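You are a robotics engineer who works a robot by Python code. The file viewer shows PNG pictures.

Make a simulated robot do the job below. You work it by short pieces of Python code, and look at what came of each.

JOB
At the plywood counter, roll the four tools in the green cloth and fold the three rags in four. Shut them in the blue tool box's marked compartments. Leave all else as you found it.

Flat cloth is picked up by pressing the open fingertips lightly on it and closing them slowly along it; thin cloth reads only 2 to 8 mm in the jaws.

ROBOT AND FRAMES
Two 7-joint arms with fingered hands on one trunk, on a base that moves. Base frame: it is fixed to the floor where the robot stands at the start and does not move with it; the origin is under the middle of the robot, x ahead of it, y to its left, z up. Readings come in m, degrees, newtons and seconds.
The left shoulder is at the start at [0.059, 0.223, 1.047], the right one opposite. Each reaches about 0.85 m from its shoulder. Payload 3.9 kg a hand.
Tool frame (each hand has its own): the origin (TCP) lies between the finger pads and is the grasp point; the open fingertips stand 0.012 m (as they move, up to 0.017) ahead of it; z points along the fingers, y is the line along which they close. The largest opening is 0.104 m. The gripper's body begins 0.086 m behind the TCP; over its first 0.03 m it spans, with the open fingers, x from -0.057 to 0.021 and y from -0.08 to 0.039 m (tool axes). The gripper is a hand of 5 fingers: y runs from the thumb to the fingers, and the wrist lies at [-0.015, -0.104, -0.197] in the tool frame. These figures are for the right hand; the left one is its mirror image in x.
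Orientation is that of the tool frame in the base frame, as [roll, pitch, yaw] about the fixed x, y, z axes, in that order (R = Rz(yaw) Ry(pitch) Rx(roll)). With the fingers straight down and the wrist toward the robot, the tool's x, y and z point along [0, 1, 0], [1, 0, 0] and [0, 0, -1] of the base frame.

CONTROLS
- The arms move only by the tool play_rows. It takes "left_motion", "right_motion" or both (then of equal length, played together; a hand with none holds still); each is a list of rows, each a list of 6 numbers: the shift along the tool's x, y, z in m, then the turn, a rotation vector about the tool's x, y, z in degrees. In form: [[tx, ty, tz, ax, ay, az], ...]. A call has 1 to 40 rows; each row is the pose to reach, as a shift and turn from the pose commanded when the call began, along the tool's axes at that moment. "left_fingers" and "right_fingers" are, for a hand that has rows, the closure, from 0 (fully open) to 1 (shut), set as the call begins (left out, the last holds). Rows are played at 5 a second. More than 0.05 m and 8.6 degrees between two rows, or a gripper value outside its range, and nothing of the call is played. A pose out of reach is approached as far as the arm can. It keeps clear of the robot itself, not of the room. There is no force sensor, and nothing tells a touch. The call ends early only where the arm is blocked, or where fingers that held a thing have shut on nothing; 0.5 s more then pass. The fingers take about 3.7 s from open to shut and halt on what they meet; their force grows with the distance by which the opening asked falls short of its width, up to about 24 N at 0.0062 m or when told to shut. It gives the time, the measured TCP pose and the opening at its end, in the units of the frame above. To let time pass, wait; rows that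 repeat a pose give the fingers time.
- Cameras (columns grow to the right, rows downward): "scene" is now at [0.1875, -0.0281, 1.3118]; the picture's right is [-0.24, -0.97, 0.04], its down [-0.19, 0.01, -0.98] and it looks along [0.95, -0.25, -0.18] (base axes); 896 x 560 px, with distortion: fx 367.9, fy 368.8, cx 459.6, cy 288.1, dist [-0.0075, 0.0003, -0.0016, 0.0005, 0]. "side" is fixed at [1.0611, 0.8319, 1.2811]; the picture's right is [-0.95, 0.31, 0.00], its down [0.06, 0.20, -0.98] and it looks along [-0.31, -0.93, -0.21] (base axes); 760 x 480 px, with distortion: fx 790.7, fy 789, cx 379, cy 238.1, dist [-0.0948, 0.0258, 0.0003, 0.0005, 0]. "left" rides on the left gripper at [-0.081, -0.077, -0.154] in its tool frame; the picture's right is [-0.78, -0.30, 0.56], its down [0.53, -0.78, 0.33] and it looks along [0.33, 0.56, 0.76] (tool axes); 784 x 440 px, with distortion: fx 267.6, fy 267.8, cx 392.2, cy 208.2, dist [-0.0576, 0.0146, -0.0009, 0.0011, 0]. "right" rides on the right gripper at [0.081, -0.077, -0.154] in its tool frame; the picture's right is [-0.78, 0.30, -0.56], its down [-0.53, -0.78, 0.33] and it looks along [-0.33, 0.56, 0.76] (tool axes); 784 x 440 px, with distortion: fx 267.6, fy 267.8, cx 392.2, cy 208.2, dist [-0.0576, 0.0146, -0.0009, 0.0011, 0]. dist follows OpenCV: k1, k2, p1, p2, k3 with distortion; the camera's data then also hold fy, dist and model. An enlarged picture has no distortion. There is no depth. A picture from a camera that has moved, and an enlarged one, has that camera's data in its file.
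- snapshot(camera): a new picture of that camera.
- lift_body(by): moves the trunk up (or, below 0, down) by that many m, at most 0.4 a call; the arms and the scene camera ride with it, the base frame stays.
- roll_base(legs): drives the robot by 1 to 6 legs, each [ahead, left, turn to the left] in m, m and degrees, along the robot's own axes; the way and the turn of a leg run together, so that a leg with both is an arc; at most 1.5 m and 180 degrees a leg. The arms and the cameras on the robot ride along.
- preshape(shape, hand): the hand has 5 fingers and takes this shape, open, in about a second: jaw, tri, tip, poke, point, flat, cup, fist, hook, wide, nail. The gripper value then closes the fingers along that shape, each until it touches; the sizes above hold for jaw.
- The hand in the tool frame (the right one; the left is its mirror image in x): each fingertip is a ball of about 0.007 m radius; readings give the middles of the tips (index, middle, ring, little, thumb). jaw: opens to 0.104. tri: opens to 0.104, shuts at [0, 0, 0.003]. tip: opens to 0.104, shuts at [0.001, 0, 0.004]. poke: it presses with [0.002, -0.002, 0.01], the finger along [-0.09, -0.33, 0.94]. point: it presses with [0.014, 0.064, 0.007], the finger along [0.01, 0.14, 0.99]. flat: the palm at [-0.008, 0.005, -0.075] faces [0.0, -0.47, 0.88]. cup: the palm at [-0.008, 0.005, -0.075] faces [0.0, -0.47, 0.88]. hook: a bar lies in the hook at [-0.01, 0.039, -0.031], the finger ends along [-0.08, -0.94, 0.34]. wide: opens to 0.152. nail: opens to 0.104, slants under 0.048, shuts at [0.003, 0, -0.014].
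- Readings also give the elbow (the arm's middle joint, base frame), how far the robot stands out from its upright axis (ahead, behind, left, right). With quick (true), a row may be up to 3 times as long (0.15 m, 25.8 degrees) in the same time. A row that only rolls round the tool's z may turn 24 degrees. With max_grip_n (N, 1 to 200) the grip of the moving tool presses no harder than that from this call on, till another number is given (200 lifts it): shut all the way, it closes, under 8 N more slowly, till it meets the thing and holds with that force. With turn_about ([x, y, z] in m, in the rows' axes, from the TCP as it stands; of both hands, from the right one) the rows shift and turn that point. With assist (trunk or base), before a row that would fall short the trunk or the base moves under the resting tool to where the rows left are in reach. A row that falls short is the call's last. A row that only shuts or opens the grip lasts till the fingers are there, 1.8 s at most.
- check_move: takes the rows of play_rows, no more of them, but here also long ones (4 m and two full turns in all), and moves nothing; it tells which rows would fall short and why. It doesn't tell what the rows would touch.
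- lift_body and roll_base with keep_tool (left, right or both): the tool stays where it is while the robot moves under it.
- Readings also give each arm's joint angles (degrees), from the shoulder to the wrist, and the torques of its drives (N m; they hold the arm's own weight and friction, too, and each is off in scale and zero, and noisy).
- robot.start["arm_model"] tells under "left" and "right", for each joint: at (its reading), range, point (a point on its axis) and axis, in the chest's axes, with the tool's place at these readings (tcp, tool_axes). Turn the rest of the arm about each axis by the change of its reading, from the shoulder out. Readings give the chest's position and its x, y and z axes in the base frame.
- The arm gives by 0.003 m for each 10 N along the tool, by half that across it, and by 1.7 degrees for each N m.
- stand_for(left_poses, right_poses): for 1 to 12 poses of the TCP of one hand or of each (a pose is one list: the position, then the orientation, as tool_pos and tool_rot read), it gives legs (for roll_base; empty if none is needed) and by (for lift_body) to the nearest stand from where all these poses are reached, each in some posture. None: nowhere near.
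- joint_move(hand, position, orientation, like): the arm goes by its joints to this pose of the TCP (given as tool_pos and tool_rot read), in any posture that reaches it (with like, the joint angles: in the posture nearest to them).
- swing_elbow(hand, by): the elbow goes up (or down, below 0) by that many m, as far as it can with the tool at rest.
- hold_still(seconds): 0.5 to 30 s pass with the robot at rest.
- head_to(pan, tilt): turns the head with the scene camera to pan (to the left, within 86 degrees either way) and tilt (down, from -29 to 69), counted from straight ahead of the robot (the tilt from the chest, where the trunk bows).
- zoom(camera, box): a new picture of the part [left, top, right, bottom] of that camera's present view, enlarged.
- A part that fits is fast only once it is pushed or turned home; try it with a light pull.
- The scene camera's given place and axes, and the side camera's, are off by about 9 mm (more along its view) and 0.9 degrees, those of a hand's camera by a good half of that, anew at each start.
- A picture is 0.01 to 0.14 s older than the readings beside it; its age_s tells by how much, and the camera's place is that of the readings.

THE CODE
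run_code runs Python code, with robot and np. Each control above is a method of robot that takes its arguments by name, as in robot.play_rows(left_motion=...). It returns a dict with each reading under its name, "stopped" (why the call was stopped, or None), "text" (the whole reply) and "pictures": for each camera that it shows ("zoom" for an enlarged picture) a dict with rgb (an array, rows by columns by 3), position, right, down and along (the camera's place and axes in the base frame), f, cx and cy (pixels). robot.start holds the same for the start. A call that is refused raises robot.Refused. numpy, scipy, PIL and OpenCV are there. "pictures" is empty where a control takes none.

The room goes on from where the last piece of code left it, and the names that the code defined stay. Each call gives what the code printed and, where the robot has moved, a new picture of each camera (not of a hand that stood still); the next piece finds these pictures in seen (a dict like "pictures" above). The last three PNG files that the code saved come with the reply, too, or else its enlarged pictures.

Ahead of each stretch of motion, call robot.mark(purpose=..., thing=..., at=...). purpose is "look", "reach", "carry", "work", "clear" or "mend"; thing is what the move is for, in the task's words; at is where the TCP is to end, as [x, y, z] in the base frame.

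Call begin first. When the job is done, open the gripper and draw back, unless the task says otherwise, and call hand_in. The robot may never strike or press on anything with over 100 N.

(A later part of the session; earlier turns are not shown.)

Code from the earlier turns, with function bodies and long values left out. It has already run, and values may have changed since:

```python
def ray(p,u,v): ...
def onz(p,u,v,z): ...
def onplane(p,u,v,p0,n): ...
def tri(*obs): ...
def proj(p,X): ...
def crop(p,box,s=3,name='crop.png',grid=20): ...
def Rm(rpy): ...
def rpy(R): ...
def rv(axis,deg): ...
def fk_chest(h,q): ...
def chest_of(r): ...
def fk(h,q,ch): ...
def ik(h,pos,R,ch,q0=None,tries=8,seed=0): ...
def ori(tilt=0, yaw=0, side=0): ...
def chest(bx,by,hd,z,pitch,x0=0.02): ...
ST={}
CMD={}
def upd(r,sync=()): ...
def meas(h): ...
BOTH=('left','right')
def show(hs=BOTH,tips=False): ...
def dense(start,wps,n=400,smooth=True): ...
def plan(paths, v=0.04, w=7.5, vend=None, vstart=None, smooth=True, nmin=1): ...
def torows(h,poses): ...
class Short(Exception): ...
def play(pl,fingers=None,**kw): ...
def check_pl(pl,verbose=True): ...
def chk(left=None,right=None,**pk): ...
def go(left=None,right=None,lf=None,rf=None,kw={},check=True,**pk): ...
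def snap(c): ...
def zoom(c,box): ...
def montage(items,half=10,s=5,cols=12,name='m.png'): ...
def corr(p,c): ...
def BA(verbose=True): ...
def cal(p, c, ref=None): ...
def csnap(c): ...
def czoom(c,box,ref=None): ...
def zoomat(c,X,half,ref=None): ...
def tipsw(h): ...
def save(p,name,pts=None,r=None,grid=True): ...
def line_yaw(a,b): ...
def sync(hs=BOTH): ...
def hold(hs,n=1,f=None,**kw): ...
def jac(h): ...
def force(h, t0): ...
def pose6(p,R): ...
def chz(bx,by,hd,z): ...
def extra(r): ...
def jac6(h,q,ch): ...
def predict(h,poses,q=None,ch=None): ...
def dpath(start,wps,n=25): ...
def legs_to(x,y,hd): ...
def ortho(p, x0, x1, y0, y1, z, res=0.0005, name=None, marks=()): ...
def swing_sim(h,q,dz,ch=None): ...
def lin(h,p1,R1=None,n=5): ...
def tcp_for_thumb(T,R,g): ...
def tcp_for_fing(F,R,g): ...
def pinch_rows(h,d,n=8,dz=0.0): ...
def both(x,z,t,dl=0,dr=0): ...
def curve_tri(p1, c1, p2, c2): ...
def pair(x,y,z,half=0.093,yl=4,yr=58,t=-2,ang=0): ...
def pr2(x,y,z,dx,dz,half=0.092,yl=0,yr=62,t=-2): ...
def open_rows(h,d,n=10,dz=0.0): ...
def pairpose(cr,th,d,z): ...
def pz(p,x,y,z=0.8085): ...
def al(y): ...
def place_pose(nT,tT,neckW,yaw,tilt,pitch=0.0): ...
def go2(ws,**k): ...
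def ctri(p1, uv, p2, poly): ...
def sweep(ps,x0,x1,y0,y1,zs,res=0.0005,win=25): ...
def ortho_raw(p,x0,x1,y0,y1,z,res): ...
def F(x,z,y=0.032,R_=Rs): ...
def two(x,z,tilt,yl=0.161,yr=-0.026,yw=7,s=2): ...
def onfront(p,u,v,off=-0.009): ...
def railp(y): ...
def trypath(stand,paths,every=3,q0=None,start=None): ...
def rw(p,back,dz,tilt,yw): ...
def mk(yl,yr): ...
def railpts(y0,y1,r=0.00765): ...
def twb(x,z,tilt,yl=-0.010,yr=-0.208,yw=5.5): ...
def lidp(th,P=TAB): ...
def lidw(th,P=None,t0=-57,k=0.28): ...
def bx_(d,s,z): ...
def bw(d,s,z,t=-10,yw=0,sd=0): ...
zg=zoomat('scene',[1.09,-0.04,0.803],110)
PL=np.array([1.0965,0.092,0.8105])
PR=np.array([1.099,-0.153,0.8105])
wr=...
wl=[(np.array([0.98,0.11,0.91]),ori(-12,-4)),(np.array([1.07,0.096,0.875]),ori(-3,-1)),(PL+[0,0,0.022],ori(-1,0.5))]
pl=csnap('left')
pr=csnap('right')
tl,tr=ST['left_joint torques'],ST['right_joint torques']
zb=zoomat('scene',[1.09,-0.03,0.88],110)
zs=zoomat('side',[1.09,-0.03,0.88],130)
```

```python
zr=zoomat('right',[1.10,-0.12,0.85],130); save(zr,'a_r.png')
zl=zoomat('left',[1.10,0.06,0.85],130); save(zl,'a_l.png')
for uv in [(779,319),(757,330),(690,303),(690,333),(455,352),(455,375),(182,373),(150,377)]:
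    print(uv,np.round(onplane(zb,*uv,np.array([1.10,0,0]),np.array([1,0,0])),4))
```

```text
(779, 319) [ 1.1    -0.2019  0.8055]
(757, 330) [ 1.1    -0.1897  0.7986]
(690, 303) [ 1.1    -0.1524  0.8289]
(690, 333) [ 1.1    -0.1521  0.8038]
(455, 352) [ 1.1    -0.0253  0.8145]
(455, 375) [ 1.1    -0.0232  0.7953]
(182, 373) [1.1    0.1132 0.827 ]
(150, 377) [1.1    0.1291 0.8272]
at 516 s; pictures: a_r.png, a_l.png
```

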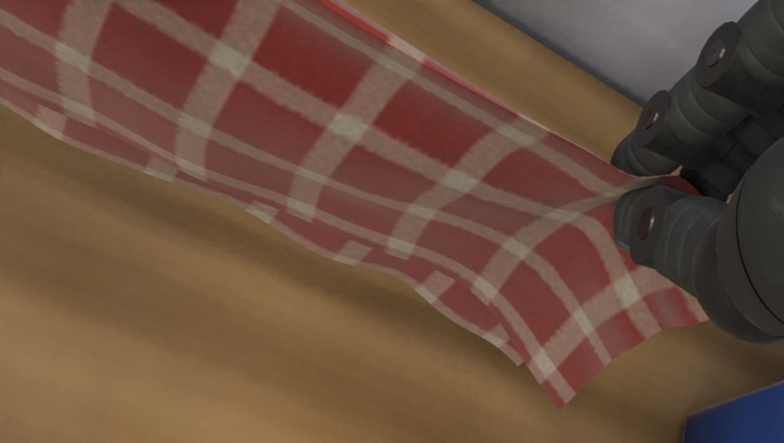

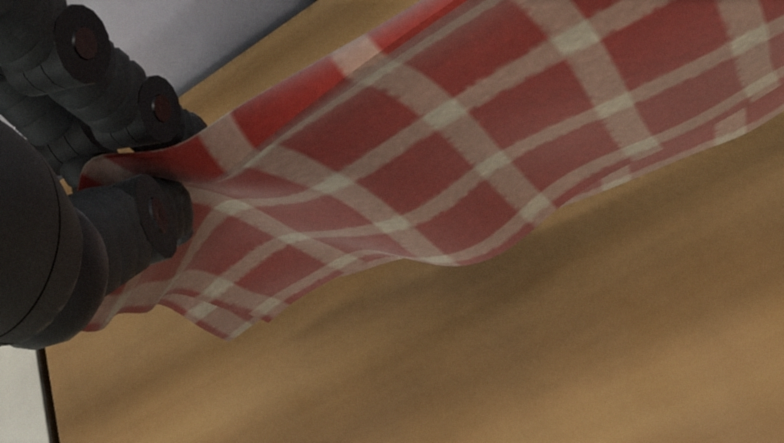

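```python
def twr(x,z,t,yl=0.094,yr=-0.155): return (np.array([x-0.0025,yl,z]),ori(t,-1)),(np.array([x,yr,z]),ori(t,2))
go2([twr(1.06,0.932,-18),twr(1.015,0.897,-22),twr(0.965,0.855,-25),twr(0.928,0.829,-27),twr(0.905,0.8205,-27)],v=0.018,vstart=0.012,vend=0.006); show(tips=True)
zb=zoomat('scene',[0.97,-0.03,0.81],130); save(zb,'a_b.png'); ortho(zb,0.85,1.10,-0.24,0.18,0.806,0.0005,'a_o.png')
```

```text
t=519.5 stopped=None base=[0.4928, -0.0588, -2.1] chest=[0.4668, -0.0548, 1.2375]
 left pos=[0.9027, 0.0936, 0.8214] rot=[153.2, 0.3, 89.0] gap=0.0 err=[ 0.2 -0.4  0.9] 0.4deg q=[52.0, 46.7, -109.1, 118.6, -25.9, -78.9, 111.0] elbow=[0.707, 0.384, 1.085]
   tips=[[0.9075, 0.0813, 0.8194], [0.906, 0.1023, 0.8179], [0.9033, 0.1217, 0.8209], [0.8984, 0.1372, 0.8327], [0.8979, 0.0911, 0.815]] tq=[12.69, 3.9, 3.62, 3.46, -0.78, -0.66, -0.1]
 right pos=[0.9052, -0.1542, 0.8215] rot=[153.1, -0.1, 92.1] gap=0.0 err=[0.2 0.8 1. ] 0.2deg q=[65.0, 29.6, -122.5, 113.5, -16.8, -84.1, 117.8] elbow=[0.751, -0.437, 1.102]
   tips=[[0.9074, -0.1485, 0.818], [0.9071, -0.1653, 0.8188], [0.9065, -0.1822, 0.8214], [0.9034, -0.1977, 0.8332], [0.898, -0.1558, 0.8137]] tq=[16.43, 3.43, 3.5, 0.97, -0.71, -0.6, -0.05]
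at 520 s; pictures: scene, right, left, side, a_b.png, a_o.png
```

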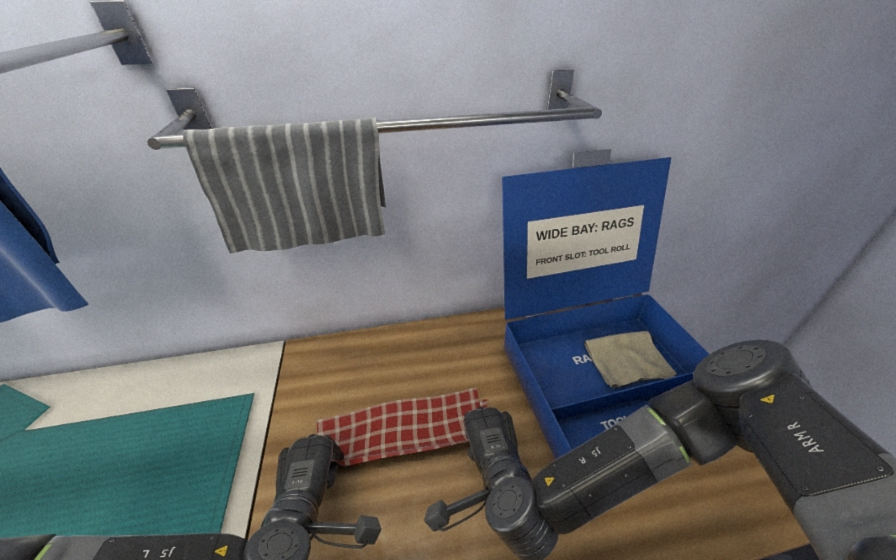

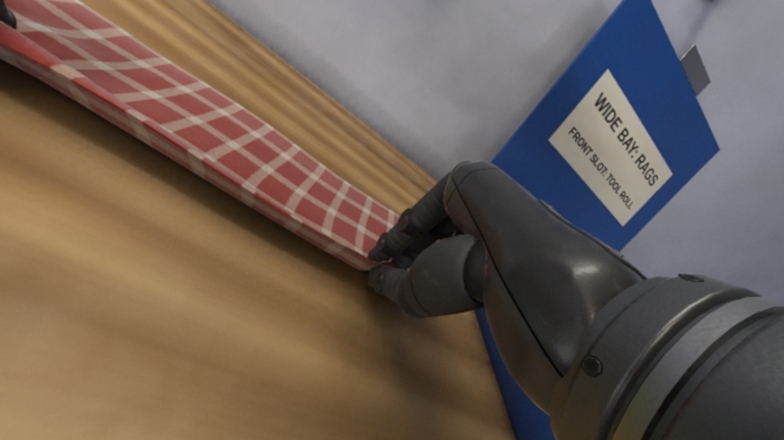

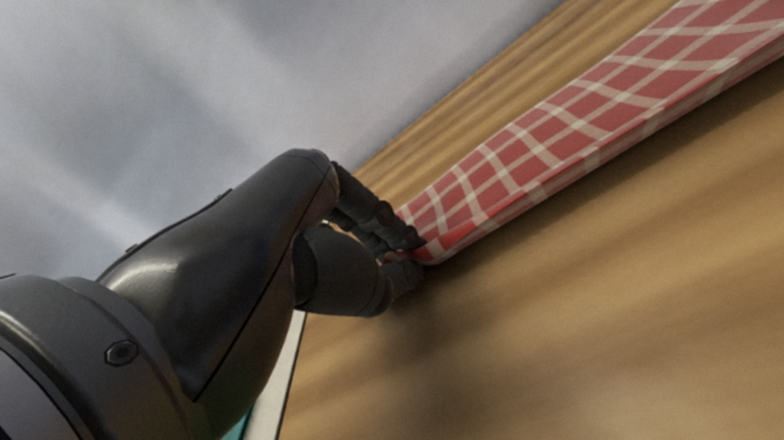

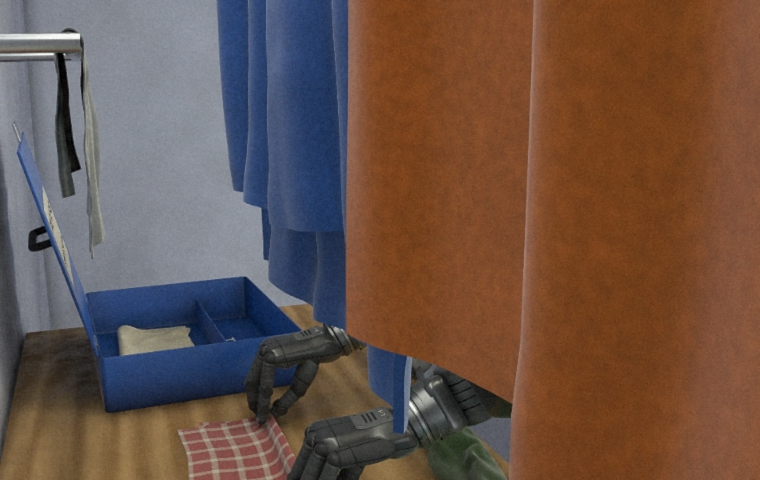

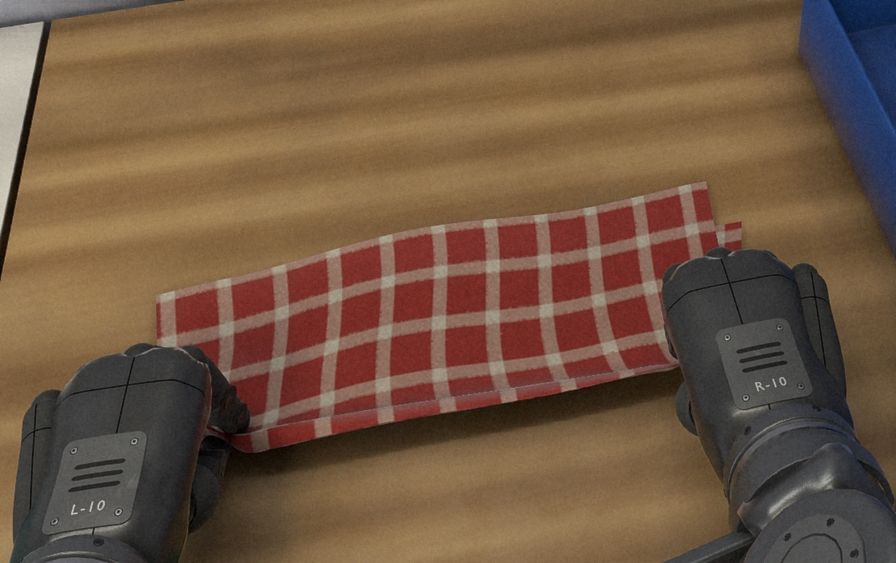

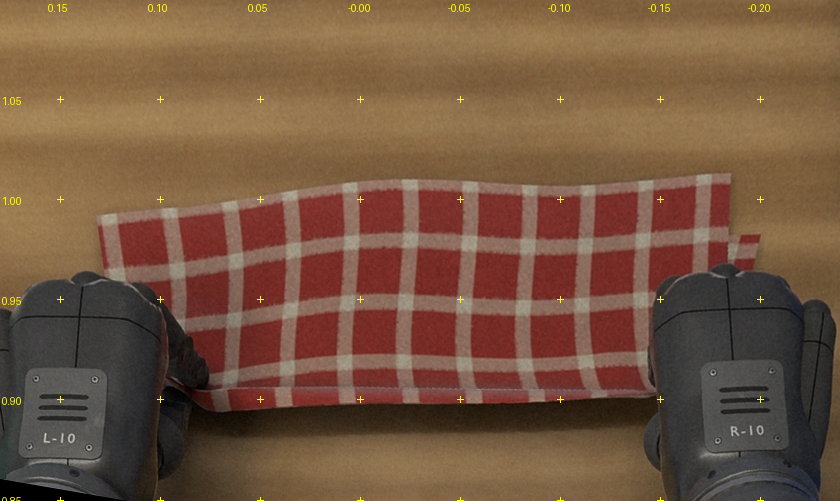

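```python
robot.mark(purpose='clear',thing='red checked rag',at=[0.885,-0.155,0.865])
play({h:lin(h,CMD[h][0]+0.007*CMD[h][1][:,1],n=7) for h in BOTH},{h:0.64 for h in BOTH})
ws={h:[(CMD[h][0]+[-0.018,0,0.010],CMD[h][1]),(CMD[h][0]+[-0.030,0,0.045],ori(-15,-1 if h=='left' else 2))] for h in BOTH}
go(left=ws['left'],right=ws['right'],v=0.015,vstart=0.008); show()
zb=zoomat('scene',[0.95,-0.03,0.81],130); ortho(zb,0.82,1.07,-0.24,0.18,0.806,0.0005,'a_o.png')
pl=csnap('left'); pr=csnap('right')
ortho(pl,0.82,1.07,-0.24,0.18,0.806,0.0005,'a_l.png'); ortho(pr,0.82,1.07,-0.24,0.18,0.806,0.0005,'a_r.png')
```

```text
t=523.6 stopped=None base=[0.4928, -0.0588, -2.1] chest=[0.4669, -0.0548, 1.237]
 left pos=[0.879, 0.0947, 0.868] rot=[164.9, 0.3, 88.9] gap=0.0377 err=[ 0.3  0.8 -0.7] 0.3deg q=[59.7, 51.4, -104.9, 130.8, -4.5, -80.1, 101.1] elbow=[0.711, 0.402, 1.121]
 right pos=[0.8823, -0.1548, 0.8675] rot=[165.1, 0.1, 92.0] gap=0.0385 err=[ 1.1 -0.  -1.2] 0.1deg q=[72.6, 33.5, -116.6, 124.8, 3.3, -83.3, 109.1] elbow=[0.757, -0.456, 1.142]
at 524 s; pictures: scene, right, left, side, a_o.png, a_l.png, a_r.png
```

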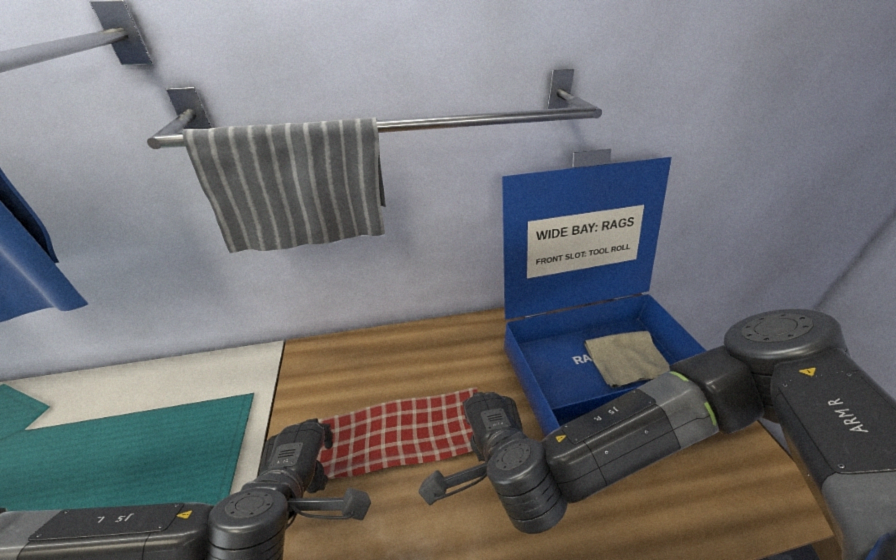

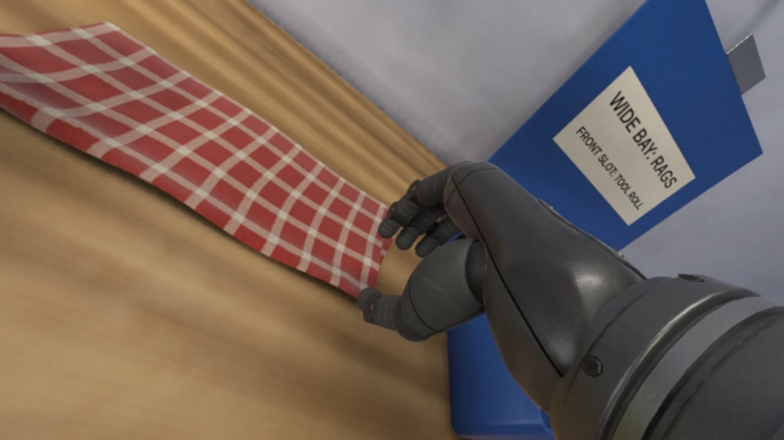

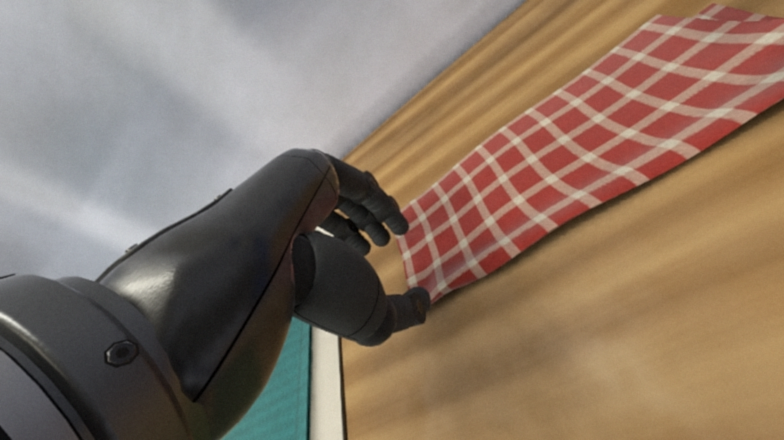

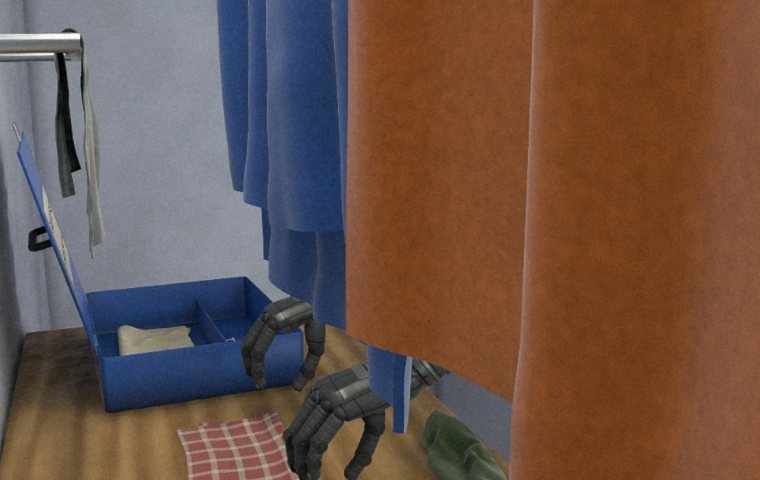

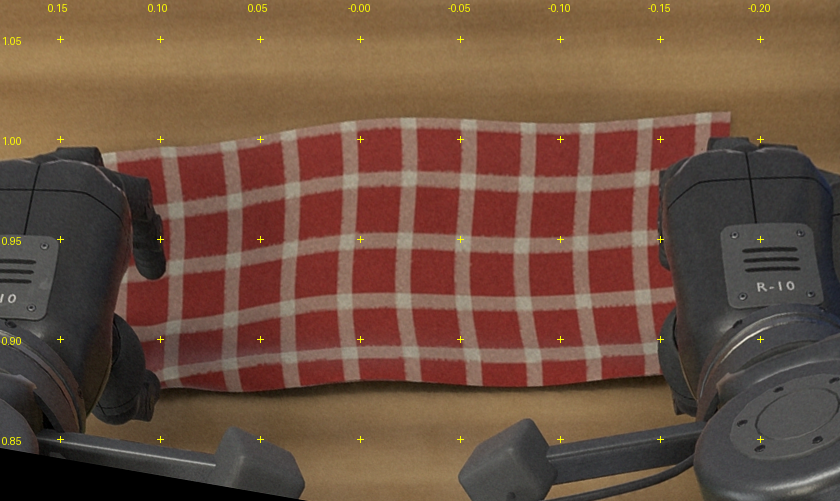

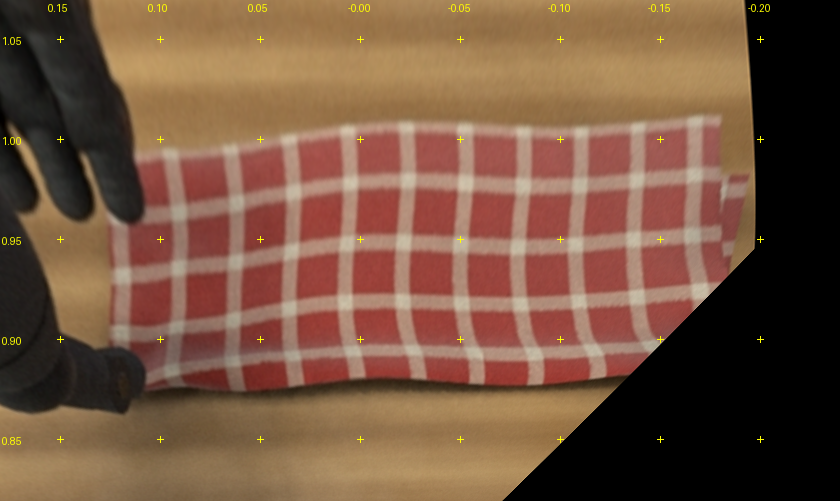

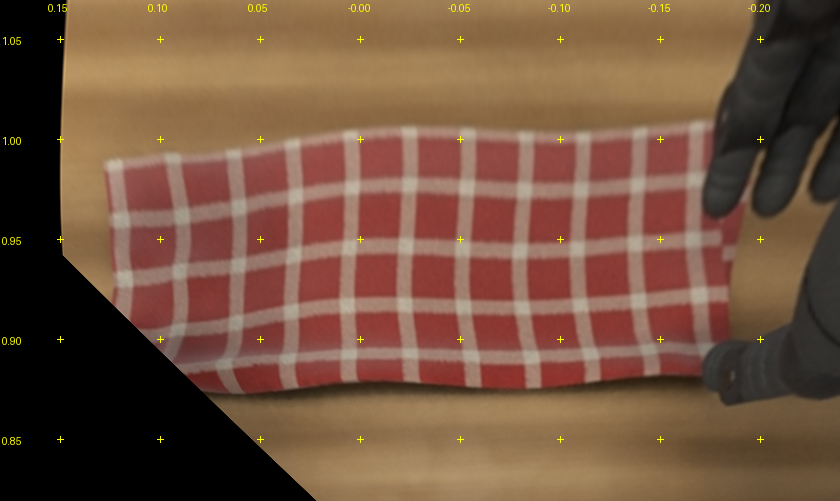

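```python
robot.mark(purpose='work',thing='red checked rag',at=[0.853,-0.135,0.817])
def tw2(xl,xr,z,t=2): return (np.array([xl,0.066,z]),ori(t,-3)),(np.array([xr,-0.135,z]),ori(t,3))
go2([tw2(0.874,0.881,0.842,-2),tw2(0.872,0.880,0.8172)],v=0.015,vend=0.004); show(tips=True)
go2([tw2(0.860,0.854,0.8170)],v=0.005,vstart=0.004,vend=0.004); show()
zs=zoomat('side',[0.94,-0.16,0.81],70); save(zs,'a_s.png')
pl=csnap('left'); pr=csnap('right')
ortho(pl,0.82,1.07,-0.24,0.18,0.806,0.0005,'a_l.png'); ortho(pr,0.82,1.07,-0.24,0.18,0.806,0.0005,'a_r.png')
```

```text
t=525.8 stopped=None base=[0.4928, -0.0588, -2.1] chest=[0.4673, -0.0548, 1.2373]
 left pos=[0.8728, 0.0665, 0.8166] rot=[-178.0, 0.0, 87.0] gap=0.0377 err=[ 0.8  0.5 -0.6] 0.0deg q=[61.7, 44.2, -103.2, 120.2, 17.5, -72.8, 94.0] elbow=[0.739, 0.371, 1.114]
   tips=[[0.897, 0.0595, 0.811], [0.8997, 0.0758, 0.812], [0.8998, 0.0922, 0.8144], [0.9037, 0.1068, 0.8279], [0.8455, 0.0684, 0.8147]] tq=[15.95, 2.73, 5.81, 2.78, -0.69, 0.04, 0.05]
 right pos=[0.8809, -0.1354, 0.816] rot=[-177.9, 0.2, 92.9] gap=0.0385 err=[ 0.9 -0.4 -1.2] 0.2deg q=[72.6, 28.7, -113.8, 112.9, 23.9, -71.2, 101.3] elbow=[0.771, -0.432, 1.14]
   tips=[[0.9066, -0.1284, 0.8112], [0.906, -0.1454, 0.8121], [0.908, -0.162, 0.8148], [0.9112, -0.177, 0.8286], [0.8541, -0.1364, 0.8131]] tq=[17.96, -0.19, 4.75, 0.76, -0.71, -0.01, 0.12]
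t=527.5 stopped=None base=[0.4928, -0.0588, -2.1] chest=[0.4671, -0.0549, 1.2376]
 left pos=[0.8603, 0.0663, 0.8165] rot=[-178.0, 0.0, 87.0] gap=0.0377 err=[ 0.3  0.3 -0.5] 0.0deg q=[60.7, 44.5, -103.4, 122.1, 16.0, -74.3, 95.0] elbow=[0.736, 0.373, 1.111]
 right pos=[0.8545, -0.1353, 0.8165] rot=[-177.9, 0.2, 93.0] gap=0.0385 err=[ 0.5 -0.3 -0.5] 0.2deg q=[71.6, 29.1, -115.0, 117.3, 21.5, -74.8, 104.1] elbow=[0.768, -0.434, 1.135]
at 528 s; pictures: scene, right, left, side, a_s.png, a_l.png, a_r.png
```

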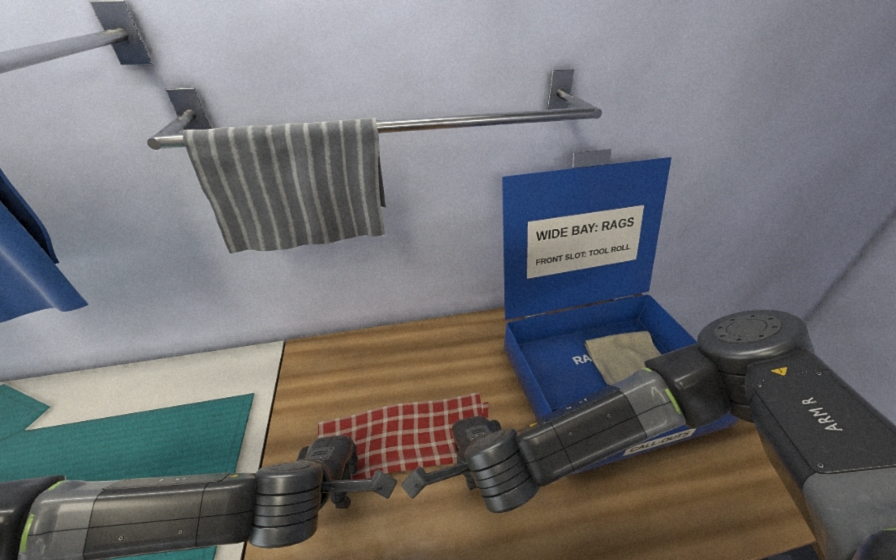

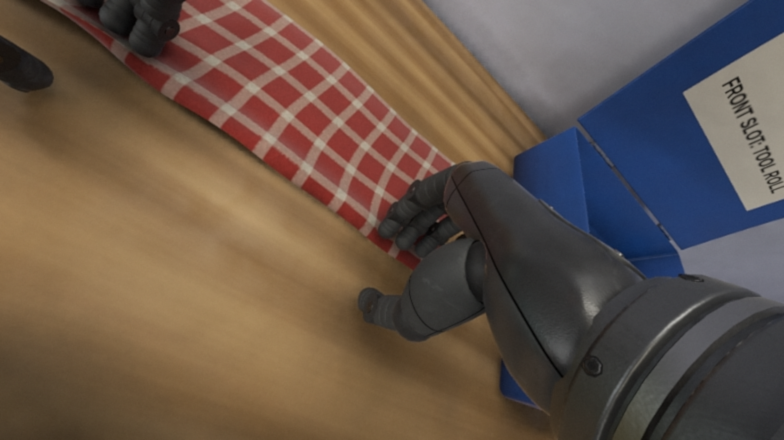

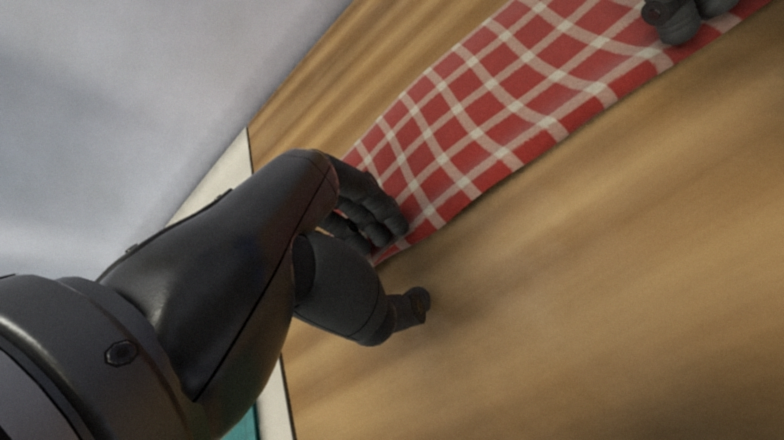

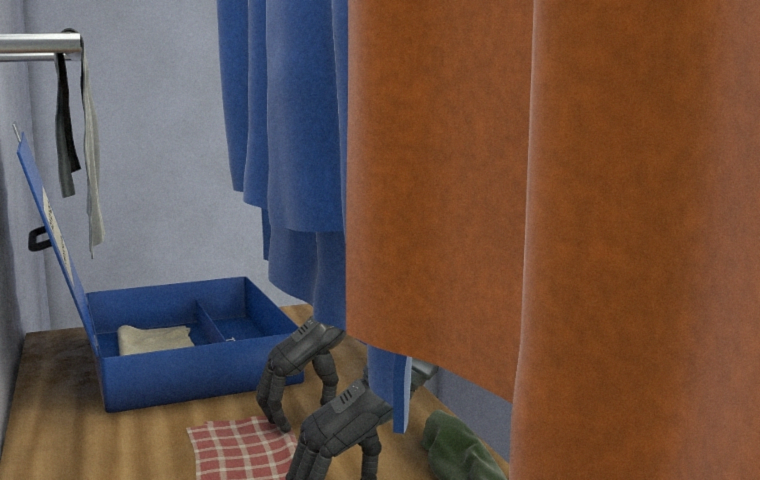

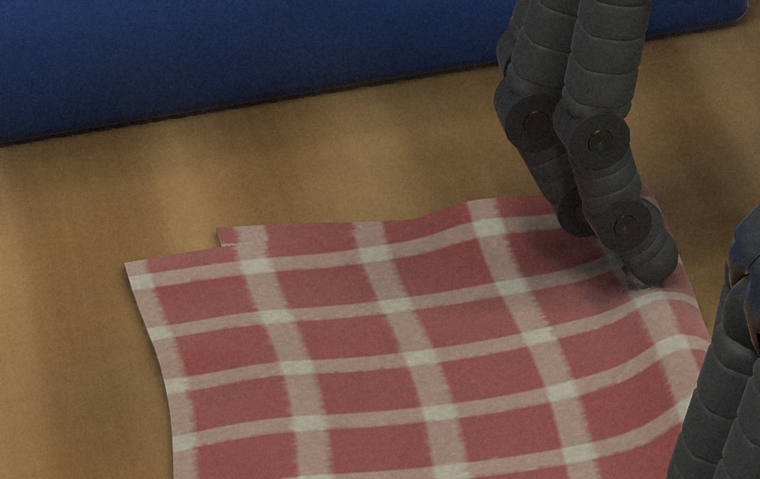

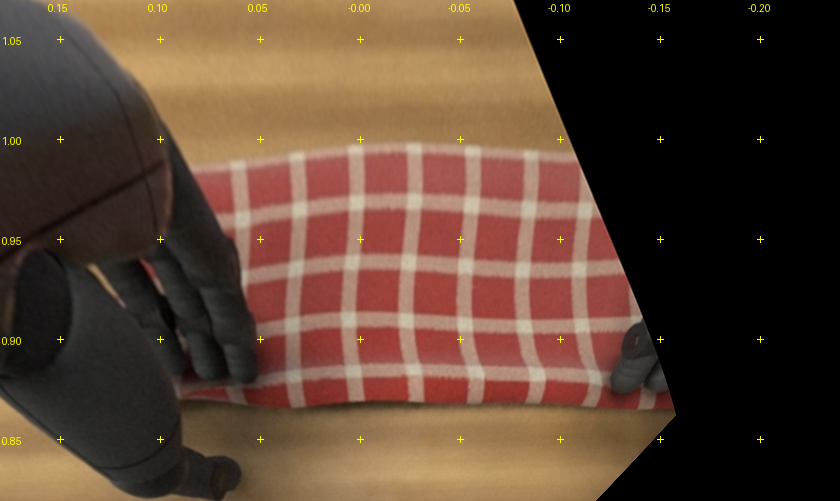

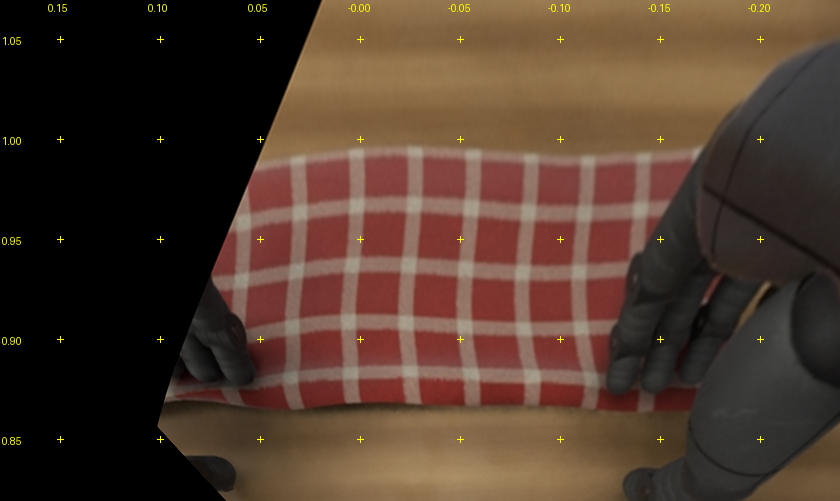

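```python
RC=np.array([0.922,-0.032,0.8108])
robot.mark(purpose='reach',thing='red checked rag',at=RC.tolist())
wl=[(np.array([0.862,0.07,0.845]),ori(0,-3)),(np.array([0.875,0.13,0.895]),ori(-10,-8)),(np.array([0.90,0.185,0.925]),ori(-20,-10)),(np.array([0.905,0.19,0.927]),ori(-21,-10))]
wr=[(np.array([0.857,-0.135,0.845]),ori(2,5)),(np.array([0.885,-0.11,0.868]),ori(1,35)),(RC+[-0.004,-0.01,0.045],ori(0,80)),(RC+[0,0,0.018],ori(-0.3,91))]
print(chk(left=wl,right=wr))
go(left=wl,right=wr,rf=0.42,v=0.03,vstart=0.01,vend=0.01,w=7); show(tips=True)
zb=zoomat('scene',[0.93,-0.03,0.81],130); ortho(zb,0.82,1.07,-0.24,0.18,0.806,0.0005,'a_o.png',marks=[RC])
pl=csnap('left'); pr=csnap('right')
ortho(pl,0.82,1.07,-0.24,0.18,0.806,0.0005,'a_l.png',marks=[RC]); ortho(pr,0.82,1.07,-0.24,0.18,0.806,0.0005,'a_r.png',marks=[RC])
```

```text
check 13 rows: every row is in reach
True
t=532.1 stopped=None base=[0.4928, -0.0588, -2.1] chest=[0.4674, -0.0532, 1.2361]
 left pos=[0.9057, 0.1906, 0.9266] rot=[159.3, 0.2, 79.8] gap=0.0377 err=[ 0.7  0.6 -0.4] 0.4deg q=[67.7, 77.2, -104.1, 133.4, -5.7, -49.5, 92.2] elbow=[0.61, 0.478, 1.197]
   tips=[[0.9291, 0.1806, 0.931], [0.9333, 0.1965, 0.9325], [0.9346, 0.213, 0.9344], [0.9349, 0.228, 0.948], [0.8817, 0.1954, 0.9142]] tq=[10.77, 3.36, 4.71, 2.4, -0.66, 0.02, 0.03]
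 right pos=[0.9226, -0.0313, 0.8281] rot=[179.7, -0.2, -179.0] gap=0.0592 err=[ 0.6  0.7 -0.7] 0.2deg q=[96.8, 2.8, -145.2, 79.7, 7.6, 19.4, 81.6] elbow=[0.824, -0.298, 1.256]
   tips=[[0.9157, 0.0052, 0.8245], [0.9326, 0.0064, 0.8257], [0.9491, 0.0067, 0.828], [0.9639, 0.0099, 0.8413], [0.9231, -0.0684, 0.8252]] tq=[23.36, 1.36, 3.89, -2.49, 0.23, 0.16, 0.06]
at 532 s; pictures: scene, right, left, side, a_o.png, a_l.png, a_r.png
```

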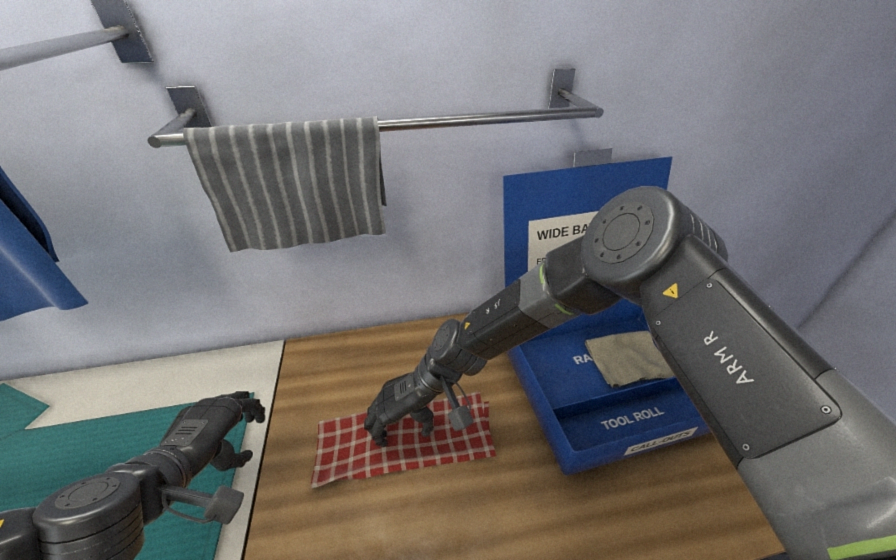

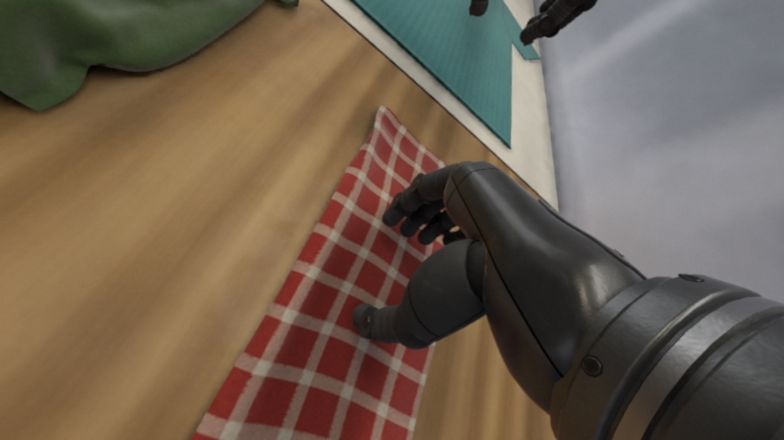

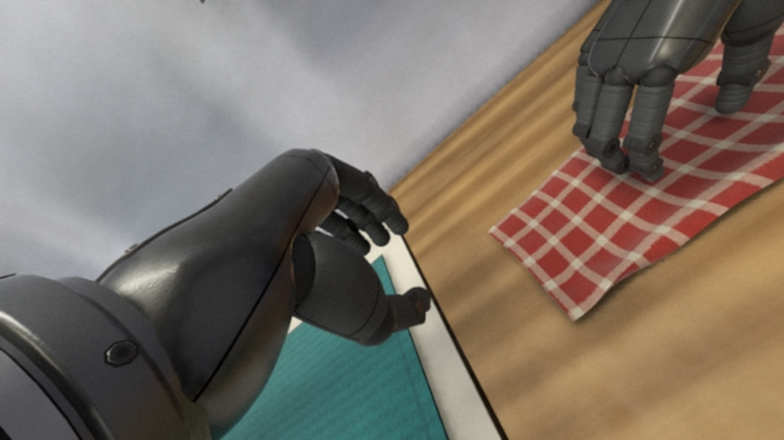

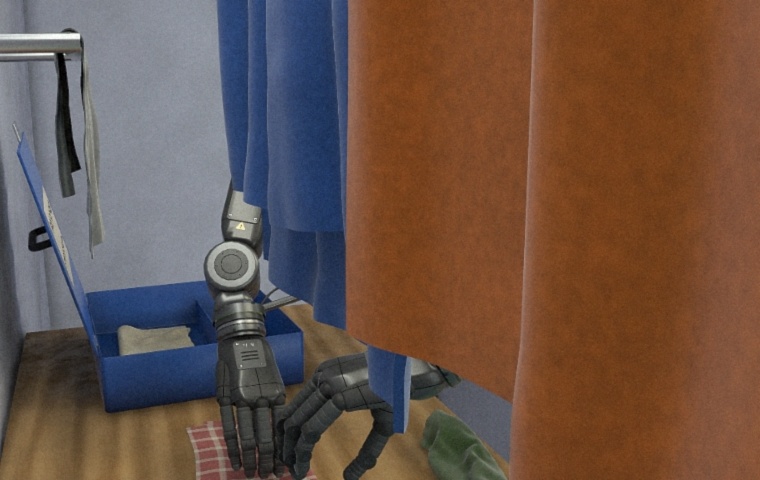

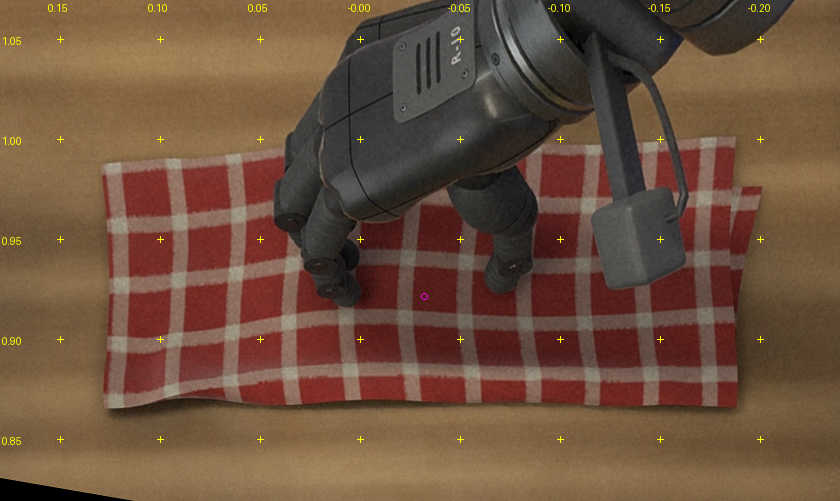

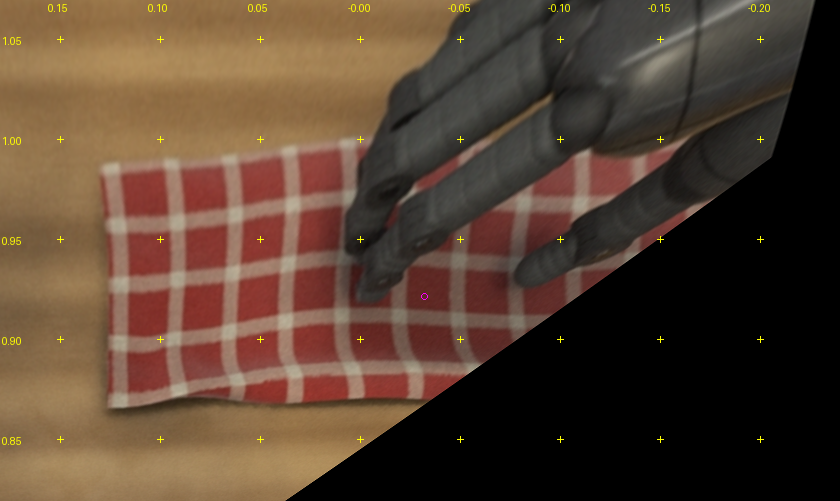

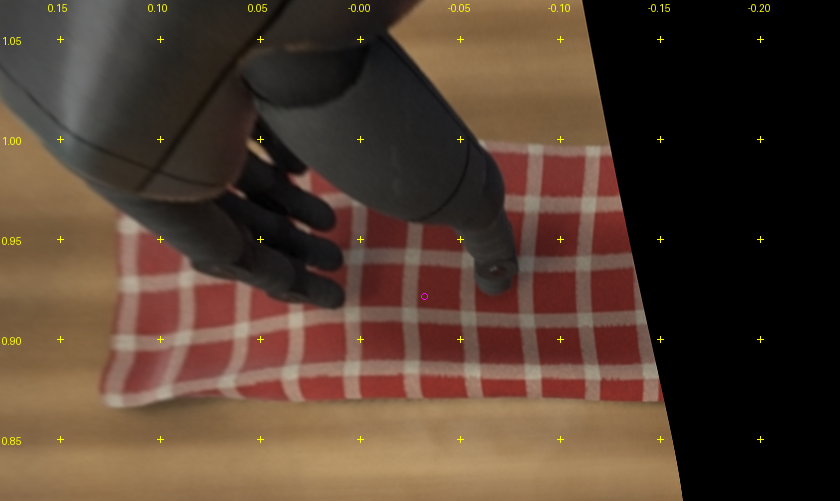

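```python
RC=np.array([0.925,-0.032,0.8108]); S=0.085
wc=[(RC,ori(-0.3,91)),(RC+[0,0,0.15],ori(-1,91)),(np.array([0.91,-0.10,1.04]),ori(-3,68)),(np.array([0.885,-0.27,1.05]),ori(-6,25)),bw(0.055,S,1.02,-6),bw(0.055,S,0.97,-5),bw(0.12,S,0.90,-3),bw(0.2,S,0.85,-6),bw(0.24,S,0.824,-12)]
out=predict('right',dpath(CMD['right'],wc,n=60))
for o in out[::4]+[out[-1]]: print(np.round(o[0]),np.round(o[1],3),np.round(o[2],3),round(o[3],4))
print(chk(right=wc,v=0.03))
```

```text
[  97.    3. -145.   80.    7.   19.   81.] [ 0.825 -0.296  1.257] [ 0.939 -0.137  1.026] 0.0
[  97.    3. -145.   80.    8.   20.   81.] [ 0.824 -0.297  1.259] [ 0.942 -0.138  1.029] 0.0
[ 109.    5. -145.   87.    9.   22.   85.] [ 0.813 -0.303  1.324] [ 0.942 -0.139  1.104] 0.0
[ 118.    6. -145.   93.   11.   23.   90.] [ 0.793 -0.309  1.376] [ 0.936 -0.143  1.167] 0.0
[ 129.   12. -147.  104.   14.   16.   97.] [ 0.758 -0.345  1.425] [ 0.904 -0.181  1.216] 0.0
[ 133.   23. -147.  114.  -18.    8.  133.] [ 0.729 -0.4    1.434] [ 0.871 -0.223  1.233] 0.0
[ 135.   33. -147.  115.  -55.   12.  172.] [ 0.701 -0.453  1.424] [ 0.87  -0.271  1.25 ] 0.0333
[ 135.   46. -147.  109.  -59.   21.  172.] [ 0.667 -0.511  1.39 ] [ 0.887 -0.352  1.256] 0.0893
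[ 135.   61. -147.  105.  -66.   27.  172.] [ 0.617 -0.563  1.342] [ 0.878 -0.445  1.242] 0.1359
[ 138.   82. -147.  104.  -78.   36.  172.] [ 0.536 -0.6    1.269] [ 0.827 -0.538  1.213] 0.1608
[  19.   11.   20.  133. -155.  113.  170.] [ 0.615 -0.352  0.94 ] [ 0.755 -0.398  1.205] 0.0
[  10.    8.   20.  130. -157.  102.  166.] [ 0.569 -0.335  0.922] [ 0.76  -0.397  1.149] 0.0
[  11.    7.   16.  119. -161.   93.  164.] [ 0.576 -0.325  0.922] [ 0.807 -0.393  1.106] 0.0
[  15.    6.   13.  106. -164.   83.  163.] [ 0.596 -0.319  0.927] [ 0.855 -0.389  1.069] 0.0
[  19.    7.   10.   93. -164.   71.  163.] [ 0.62  -0.323  0.936] [ 0.9   -0.385  1.033] 0.0
[  21.    6.    9.   83. -162.   58.  160.] [ 0.63  -0.318  0.94 ] [ 0.92  -0.383  0.995] 0.0
check 30 rows: right hand would fall short: row 15, 16, 17 (row 15: joint 6, 7 at its end (1 is at the shoulder); short by 0.02 m and 5.0 degrees; another posture of the arm reaches the last pose; with assist the robot looks for a place from which the rows are in reach)
False
at 532 s; pictures: scene, side
```

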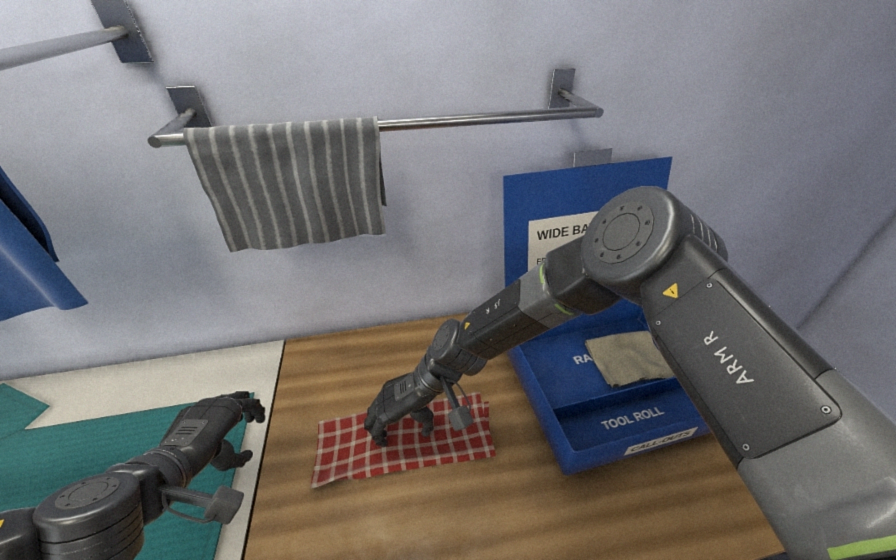

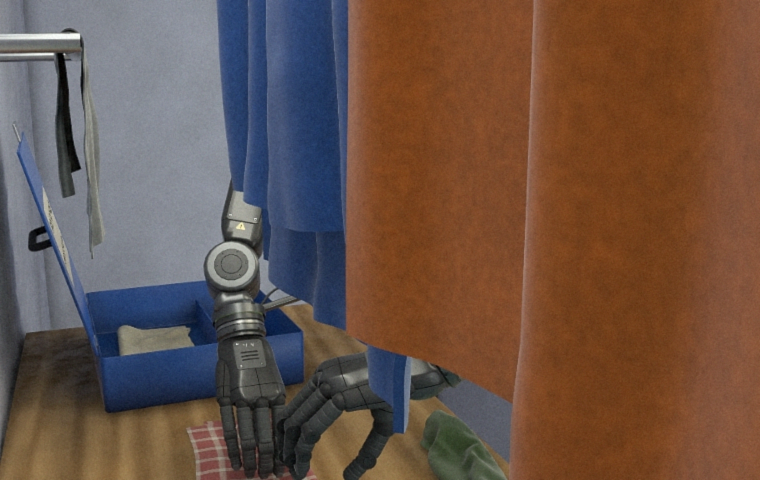

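```python
def swing_pred(h,q,by):
    ch=chest_of(ST); q=np.array(q,float); p,R_,pts=fk(h,q,ch); z0=pts[3][2]
    for it in range(400):
        J=jac6(h,q,ch); n=np.linalg.svd(J)[2][-1]
        z=fk(h,q,ch)[2][3][2]
        if abs(z-z0)>=abs(by): break
        if (fk(h,q+0.1*n,ch)[2][3][2]-z)*by<0: n=-n
        q=predict(h,[(p,R_)],q=q+1.0*n)[0][0]
    return q
for T in (20,30):
    w1=[(RC,ori(-0.3,91)),(RC+[0,0,0.05],ori(T*0.5,91)),(RC+[0,0,0.16],ori(T,88))]
    o1=predict('right',dpath(CMD['right'],w1,n=30)); print(T,np.round(o1[-1][0]),np.round(o1[-1][1],3),chk(right=w1))
    w2=[(np.array([0.91,-0.10,1.04]),ori(T*0.7,60)),(np.array([0.885,-0.27,1.05]),ori(0,22)),bw(0.055,S,1.02,-6),bw(0.055,S,0.97,-5),bw(0.12,S,0.90,-3),bw(0.2,S,0.85,-6),bw(0.24,S,0.824,-12)]
    print('no swing',chk(right=w1+w2,v=0.03))
    for q in (o1[-1][0],swing_pred('right',o1[-1][0],-0.14)):
        print(' q',np.round(q))
        out=predict('right',dpath(w1[-1],w2,n=48),q=q)
        for o in out[::6]+[out[-1]]: print('   ',np.round(o[0]),np.round(o[1],3),round(o[3],4))
```

```text
check 7 rows: every row is in reach
20 [ 123.   -9. -147.   85.  -14.   33.  125.] [ 0.781 -0.225  1.394] True
check 31 rows: right hand would fall short: row 12, 13, 14, 15, 16, 17, 18, 19, 20, 21, 22, 23, 24, 25, 26, 27, 28, 29, 30, 31 (row 12: joint 3, 7 at its end (1 is at the shoulder); short by 0.023 m and 6.0 degrees; another posture of the arm reaches the last pose; with assist the robot looks for a place from which the rows are in reach)
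no swing False
 q [ 123.   -9. -147.   85.  -14.   33.  125.]
    [ 123.   -9. -147.   85.  -14.   33.  125.] [ 0.781 -0.225  1.394] 0.0
    [ 133.    1. -147.   98.  -18.   27.  143.] [ 0.75  -0.278  1.447] 0.0
    [ 138.   14. -147.  107.  -40.   23.  172.] [ 0.724 -0.355  1.461] 0.0235
    [ 134.   38. -147.   98.  -51.   31.  172.] [ 0.694 -0.476  1.408] 0.1214
    [ 133.   66. -147.   96.  -67.   34.  172.] [ 0.602 -0.575  1.323] 0.1717
    [  16.   12.   19.  133. -154.  109.  171.] [ 0.596 -0.358  0.935] 0.0
    [  10.    9.   15.  120. -160.   93.  167.] [ 0.569 -0.337  0.923] 0.0
    [  17.    7.   11.  100. -164.   77.  164.] [ 0.605 -0.325  0.931] 0.0
    [  21.    6.    9.   83. -162.   58.  160.] [ 0.63  -0.318  0.94 ] 0.0
 q [  94.   12. -103.   85.  -80.   62.  160.]
    [  94.   12. -103.   85.  -80.   62.  160.] [ 0.82  -0.335  1.253] 0.0
    [ 121.   14. -128.   98.  -58.   39.  172.] [ 0.778 -0.351  1.39 ] 0.0
    [ 138.   14. -147.  107.  -40.   23.  172.] [ 0.724 -0.355  1.461] 0.0235
    [ 134.   38. -147.   98.  -51.   31.  172.] [ 0.694 -0.476  1.408] 0.1214
    [ 133.   66. -147.   96.  -67.   34.  172.] [ 0.602 -0.575  1.323] 0.1717
    [  16.   12.   19.  133. -154.  109.  171.] [ 0.596 -0.358  0.935] 0.0
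    [  10.    9.   15.  120. -160.   93.  167.] [ 0.569 -0.337  0.923] 0.0
    [  17.    7.   11.  100. -164.   77.  164.] [ 0.605 -0.325  0.931] 0.0
    [  21.    6.    9.   83. -162.   58.  160.] [ 0.63  -0.318  0.94 ] 0.0
check 7 rows: every row is in reach
30 [ 122.  -15. -147.   79.  -22.   42.  136.] [ 0.778 -0.193  1.387] True
check 31 rows: right hand would fall short: row 12, 13, 14, 15, 16, 17, 18, 19, 20, 21, 22, 23, 24, 25, 26, 27, 28, 29, 30, 31 (row 12: joint 3, 7 at its end (1 is at the shoulder); short by 0.009 m and 3.0 degrees; another posture of the arm reaches the last pose; with assist the robot looks for a place from which the rows are in reach)
no swing False
 q [ 122.  -15. -147.   79.  -22.   42.  136.]
    [ 122.  -15. -147.   79.  -22.   42.  136.] [ 0.778 -0.193  1.387] 0.0
    [ 133.   -4. -147.   93.  -21.   35.  149.] [ 0.751 -0.249  1.444] 0.0
    [ 138.   10. -147.  105.  -37.   28.  172.] [ 0.728 -0.332  1.464] 0.0163
    [ 134.   34. -147.   97.  -48.   33.  172.] [ 0.703 -0.456  1.418] 0.1171
    [ 133.   63. -147.   96.  -65.   33.  172.] [ 0.616 -0.566  1.334] 0.1705
    [  17.   12.   20.  133. -155.  111.  170.] [ 0.604 -0.354  0.937] 0.0
    [  10.    8.   16.  121. -160.   94.  166.] [ 0.57  -0.331  0.922] 0.0
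    [  17.    6.   11.  101. -164.   78.  163.] [ 0.605 -0.322  0.93 ] 0.0
    [  21.    6.    9.   83. -162.   58.  160.] [ 0.63  -0.318  0.94 ] 0.0
 q [  93.    5. -101.   79.  -84.   73.  163.]
    [  93.    5. -101.   79.  -84.   73.  163.] [ 0.825 -0.3    1.246] 0.0
    [ 121.    9. -128.   93.  -55.   47.  172.] [ 0.784 -0.321  1.391] 0.0
    [ 138.   10. -147.  105.  -37.   28.  172.] [ 0.728 -0.332  1.464] 0.0163
    [ 134.   34. -147.   97.  -48.   33.  172.] [ 0.703 -0.456  1.418] 0.1171
    [ 133.   63. -147.   96.  -65.   33.  172.] [ 0.616 -0.566  1.334] 0.1705
    [  17.   12.   20.  133. -155.  111.  170.] [ 0.604 -0.354  0.937] 0.0
    [  10.    8.   16.  121. -160.   94.  166.] [ 0.57  -0.331  0.922] 0.0
    [  17.    6.   11.  101. -164.   78.  163.] [ 0.605 -0.322  0.93 ] 0.0
    [  21.    6.    9.   83. -162.   58.  160.] [ 0.63  -0.318  0.94 ] 0.0
at 532 s; pictures: scene, side
```

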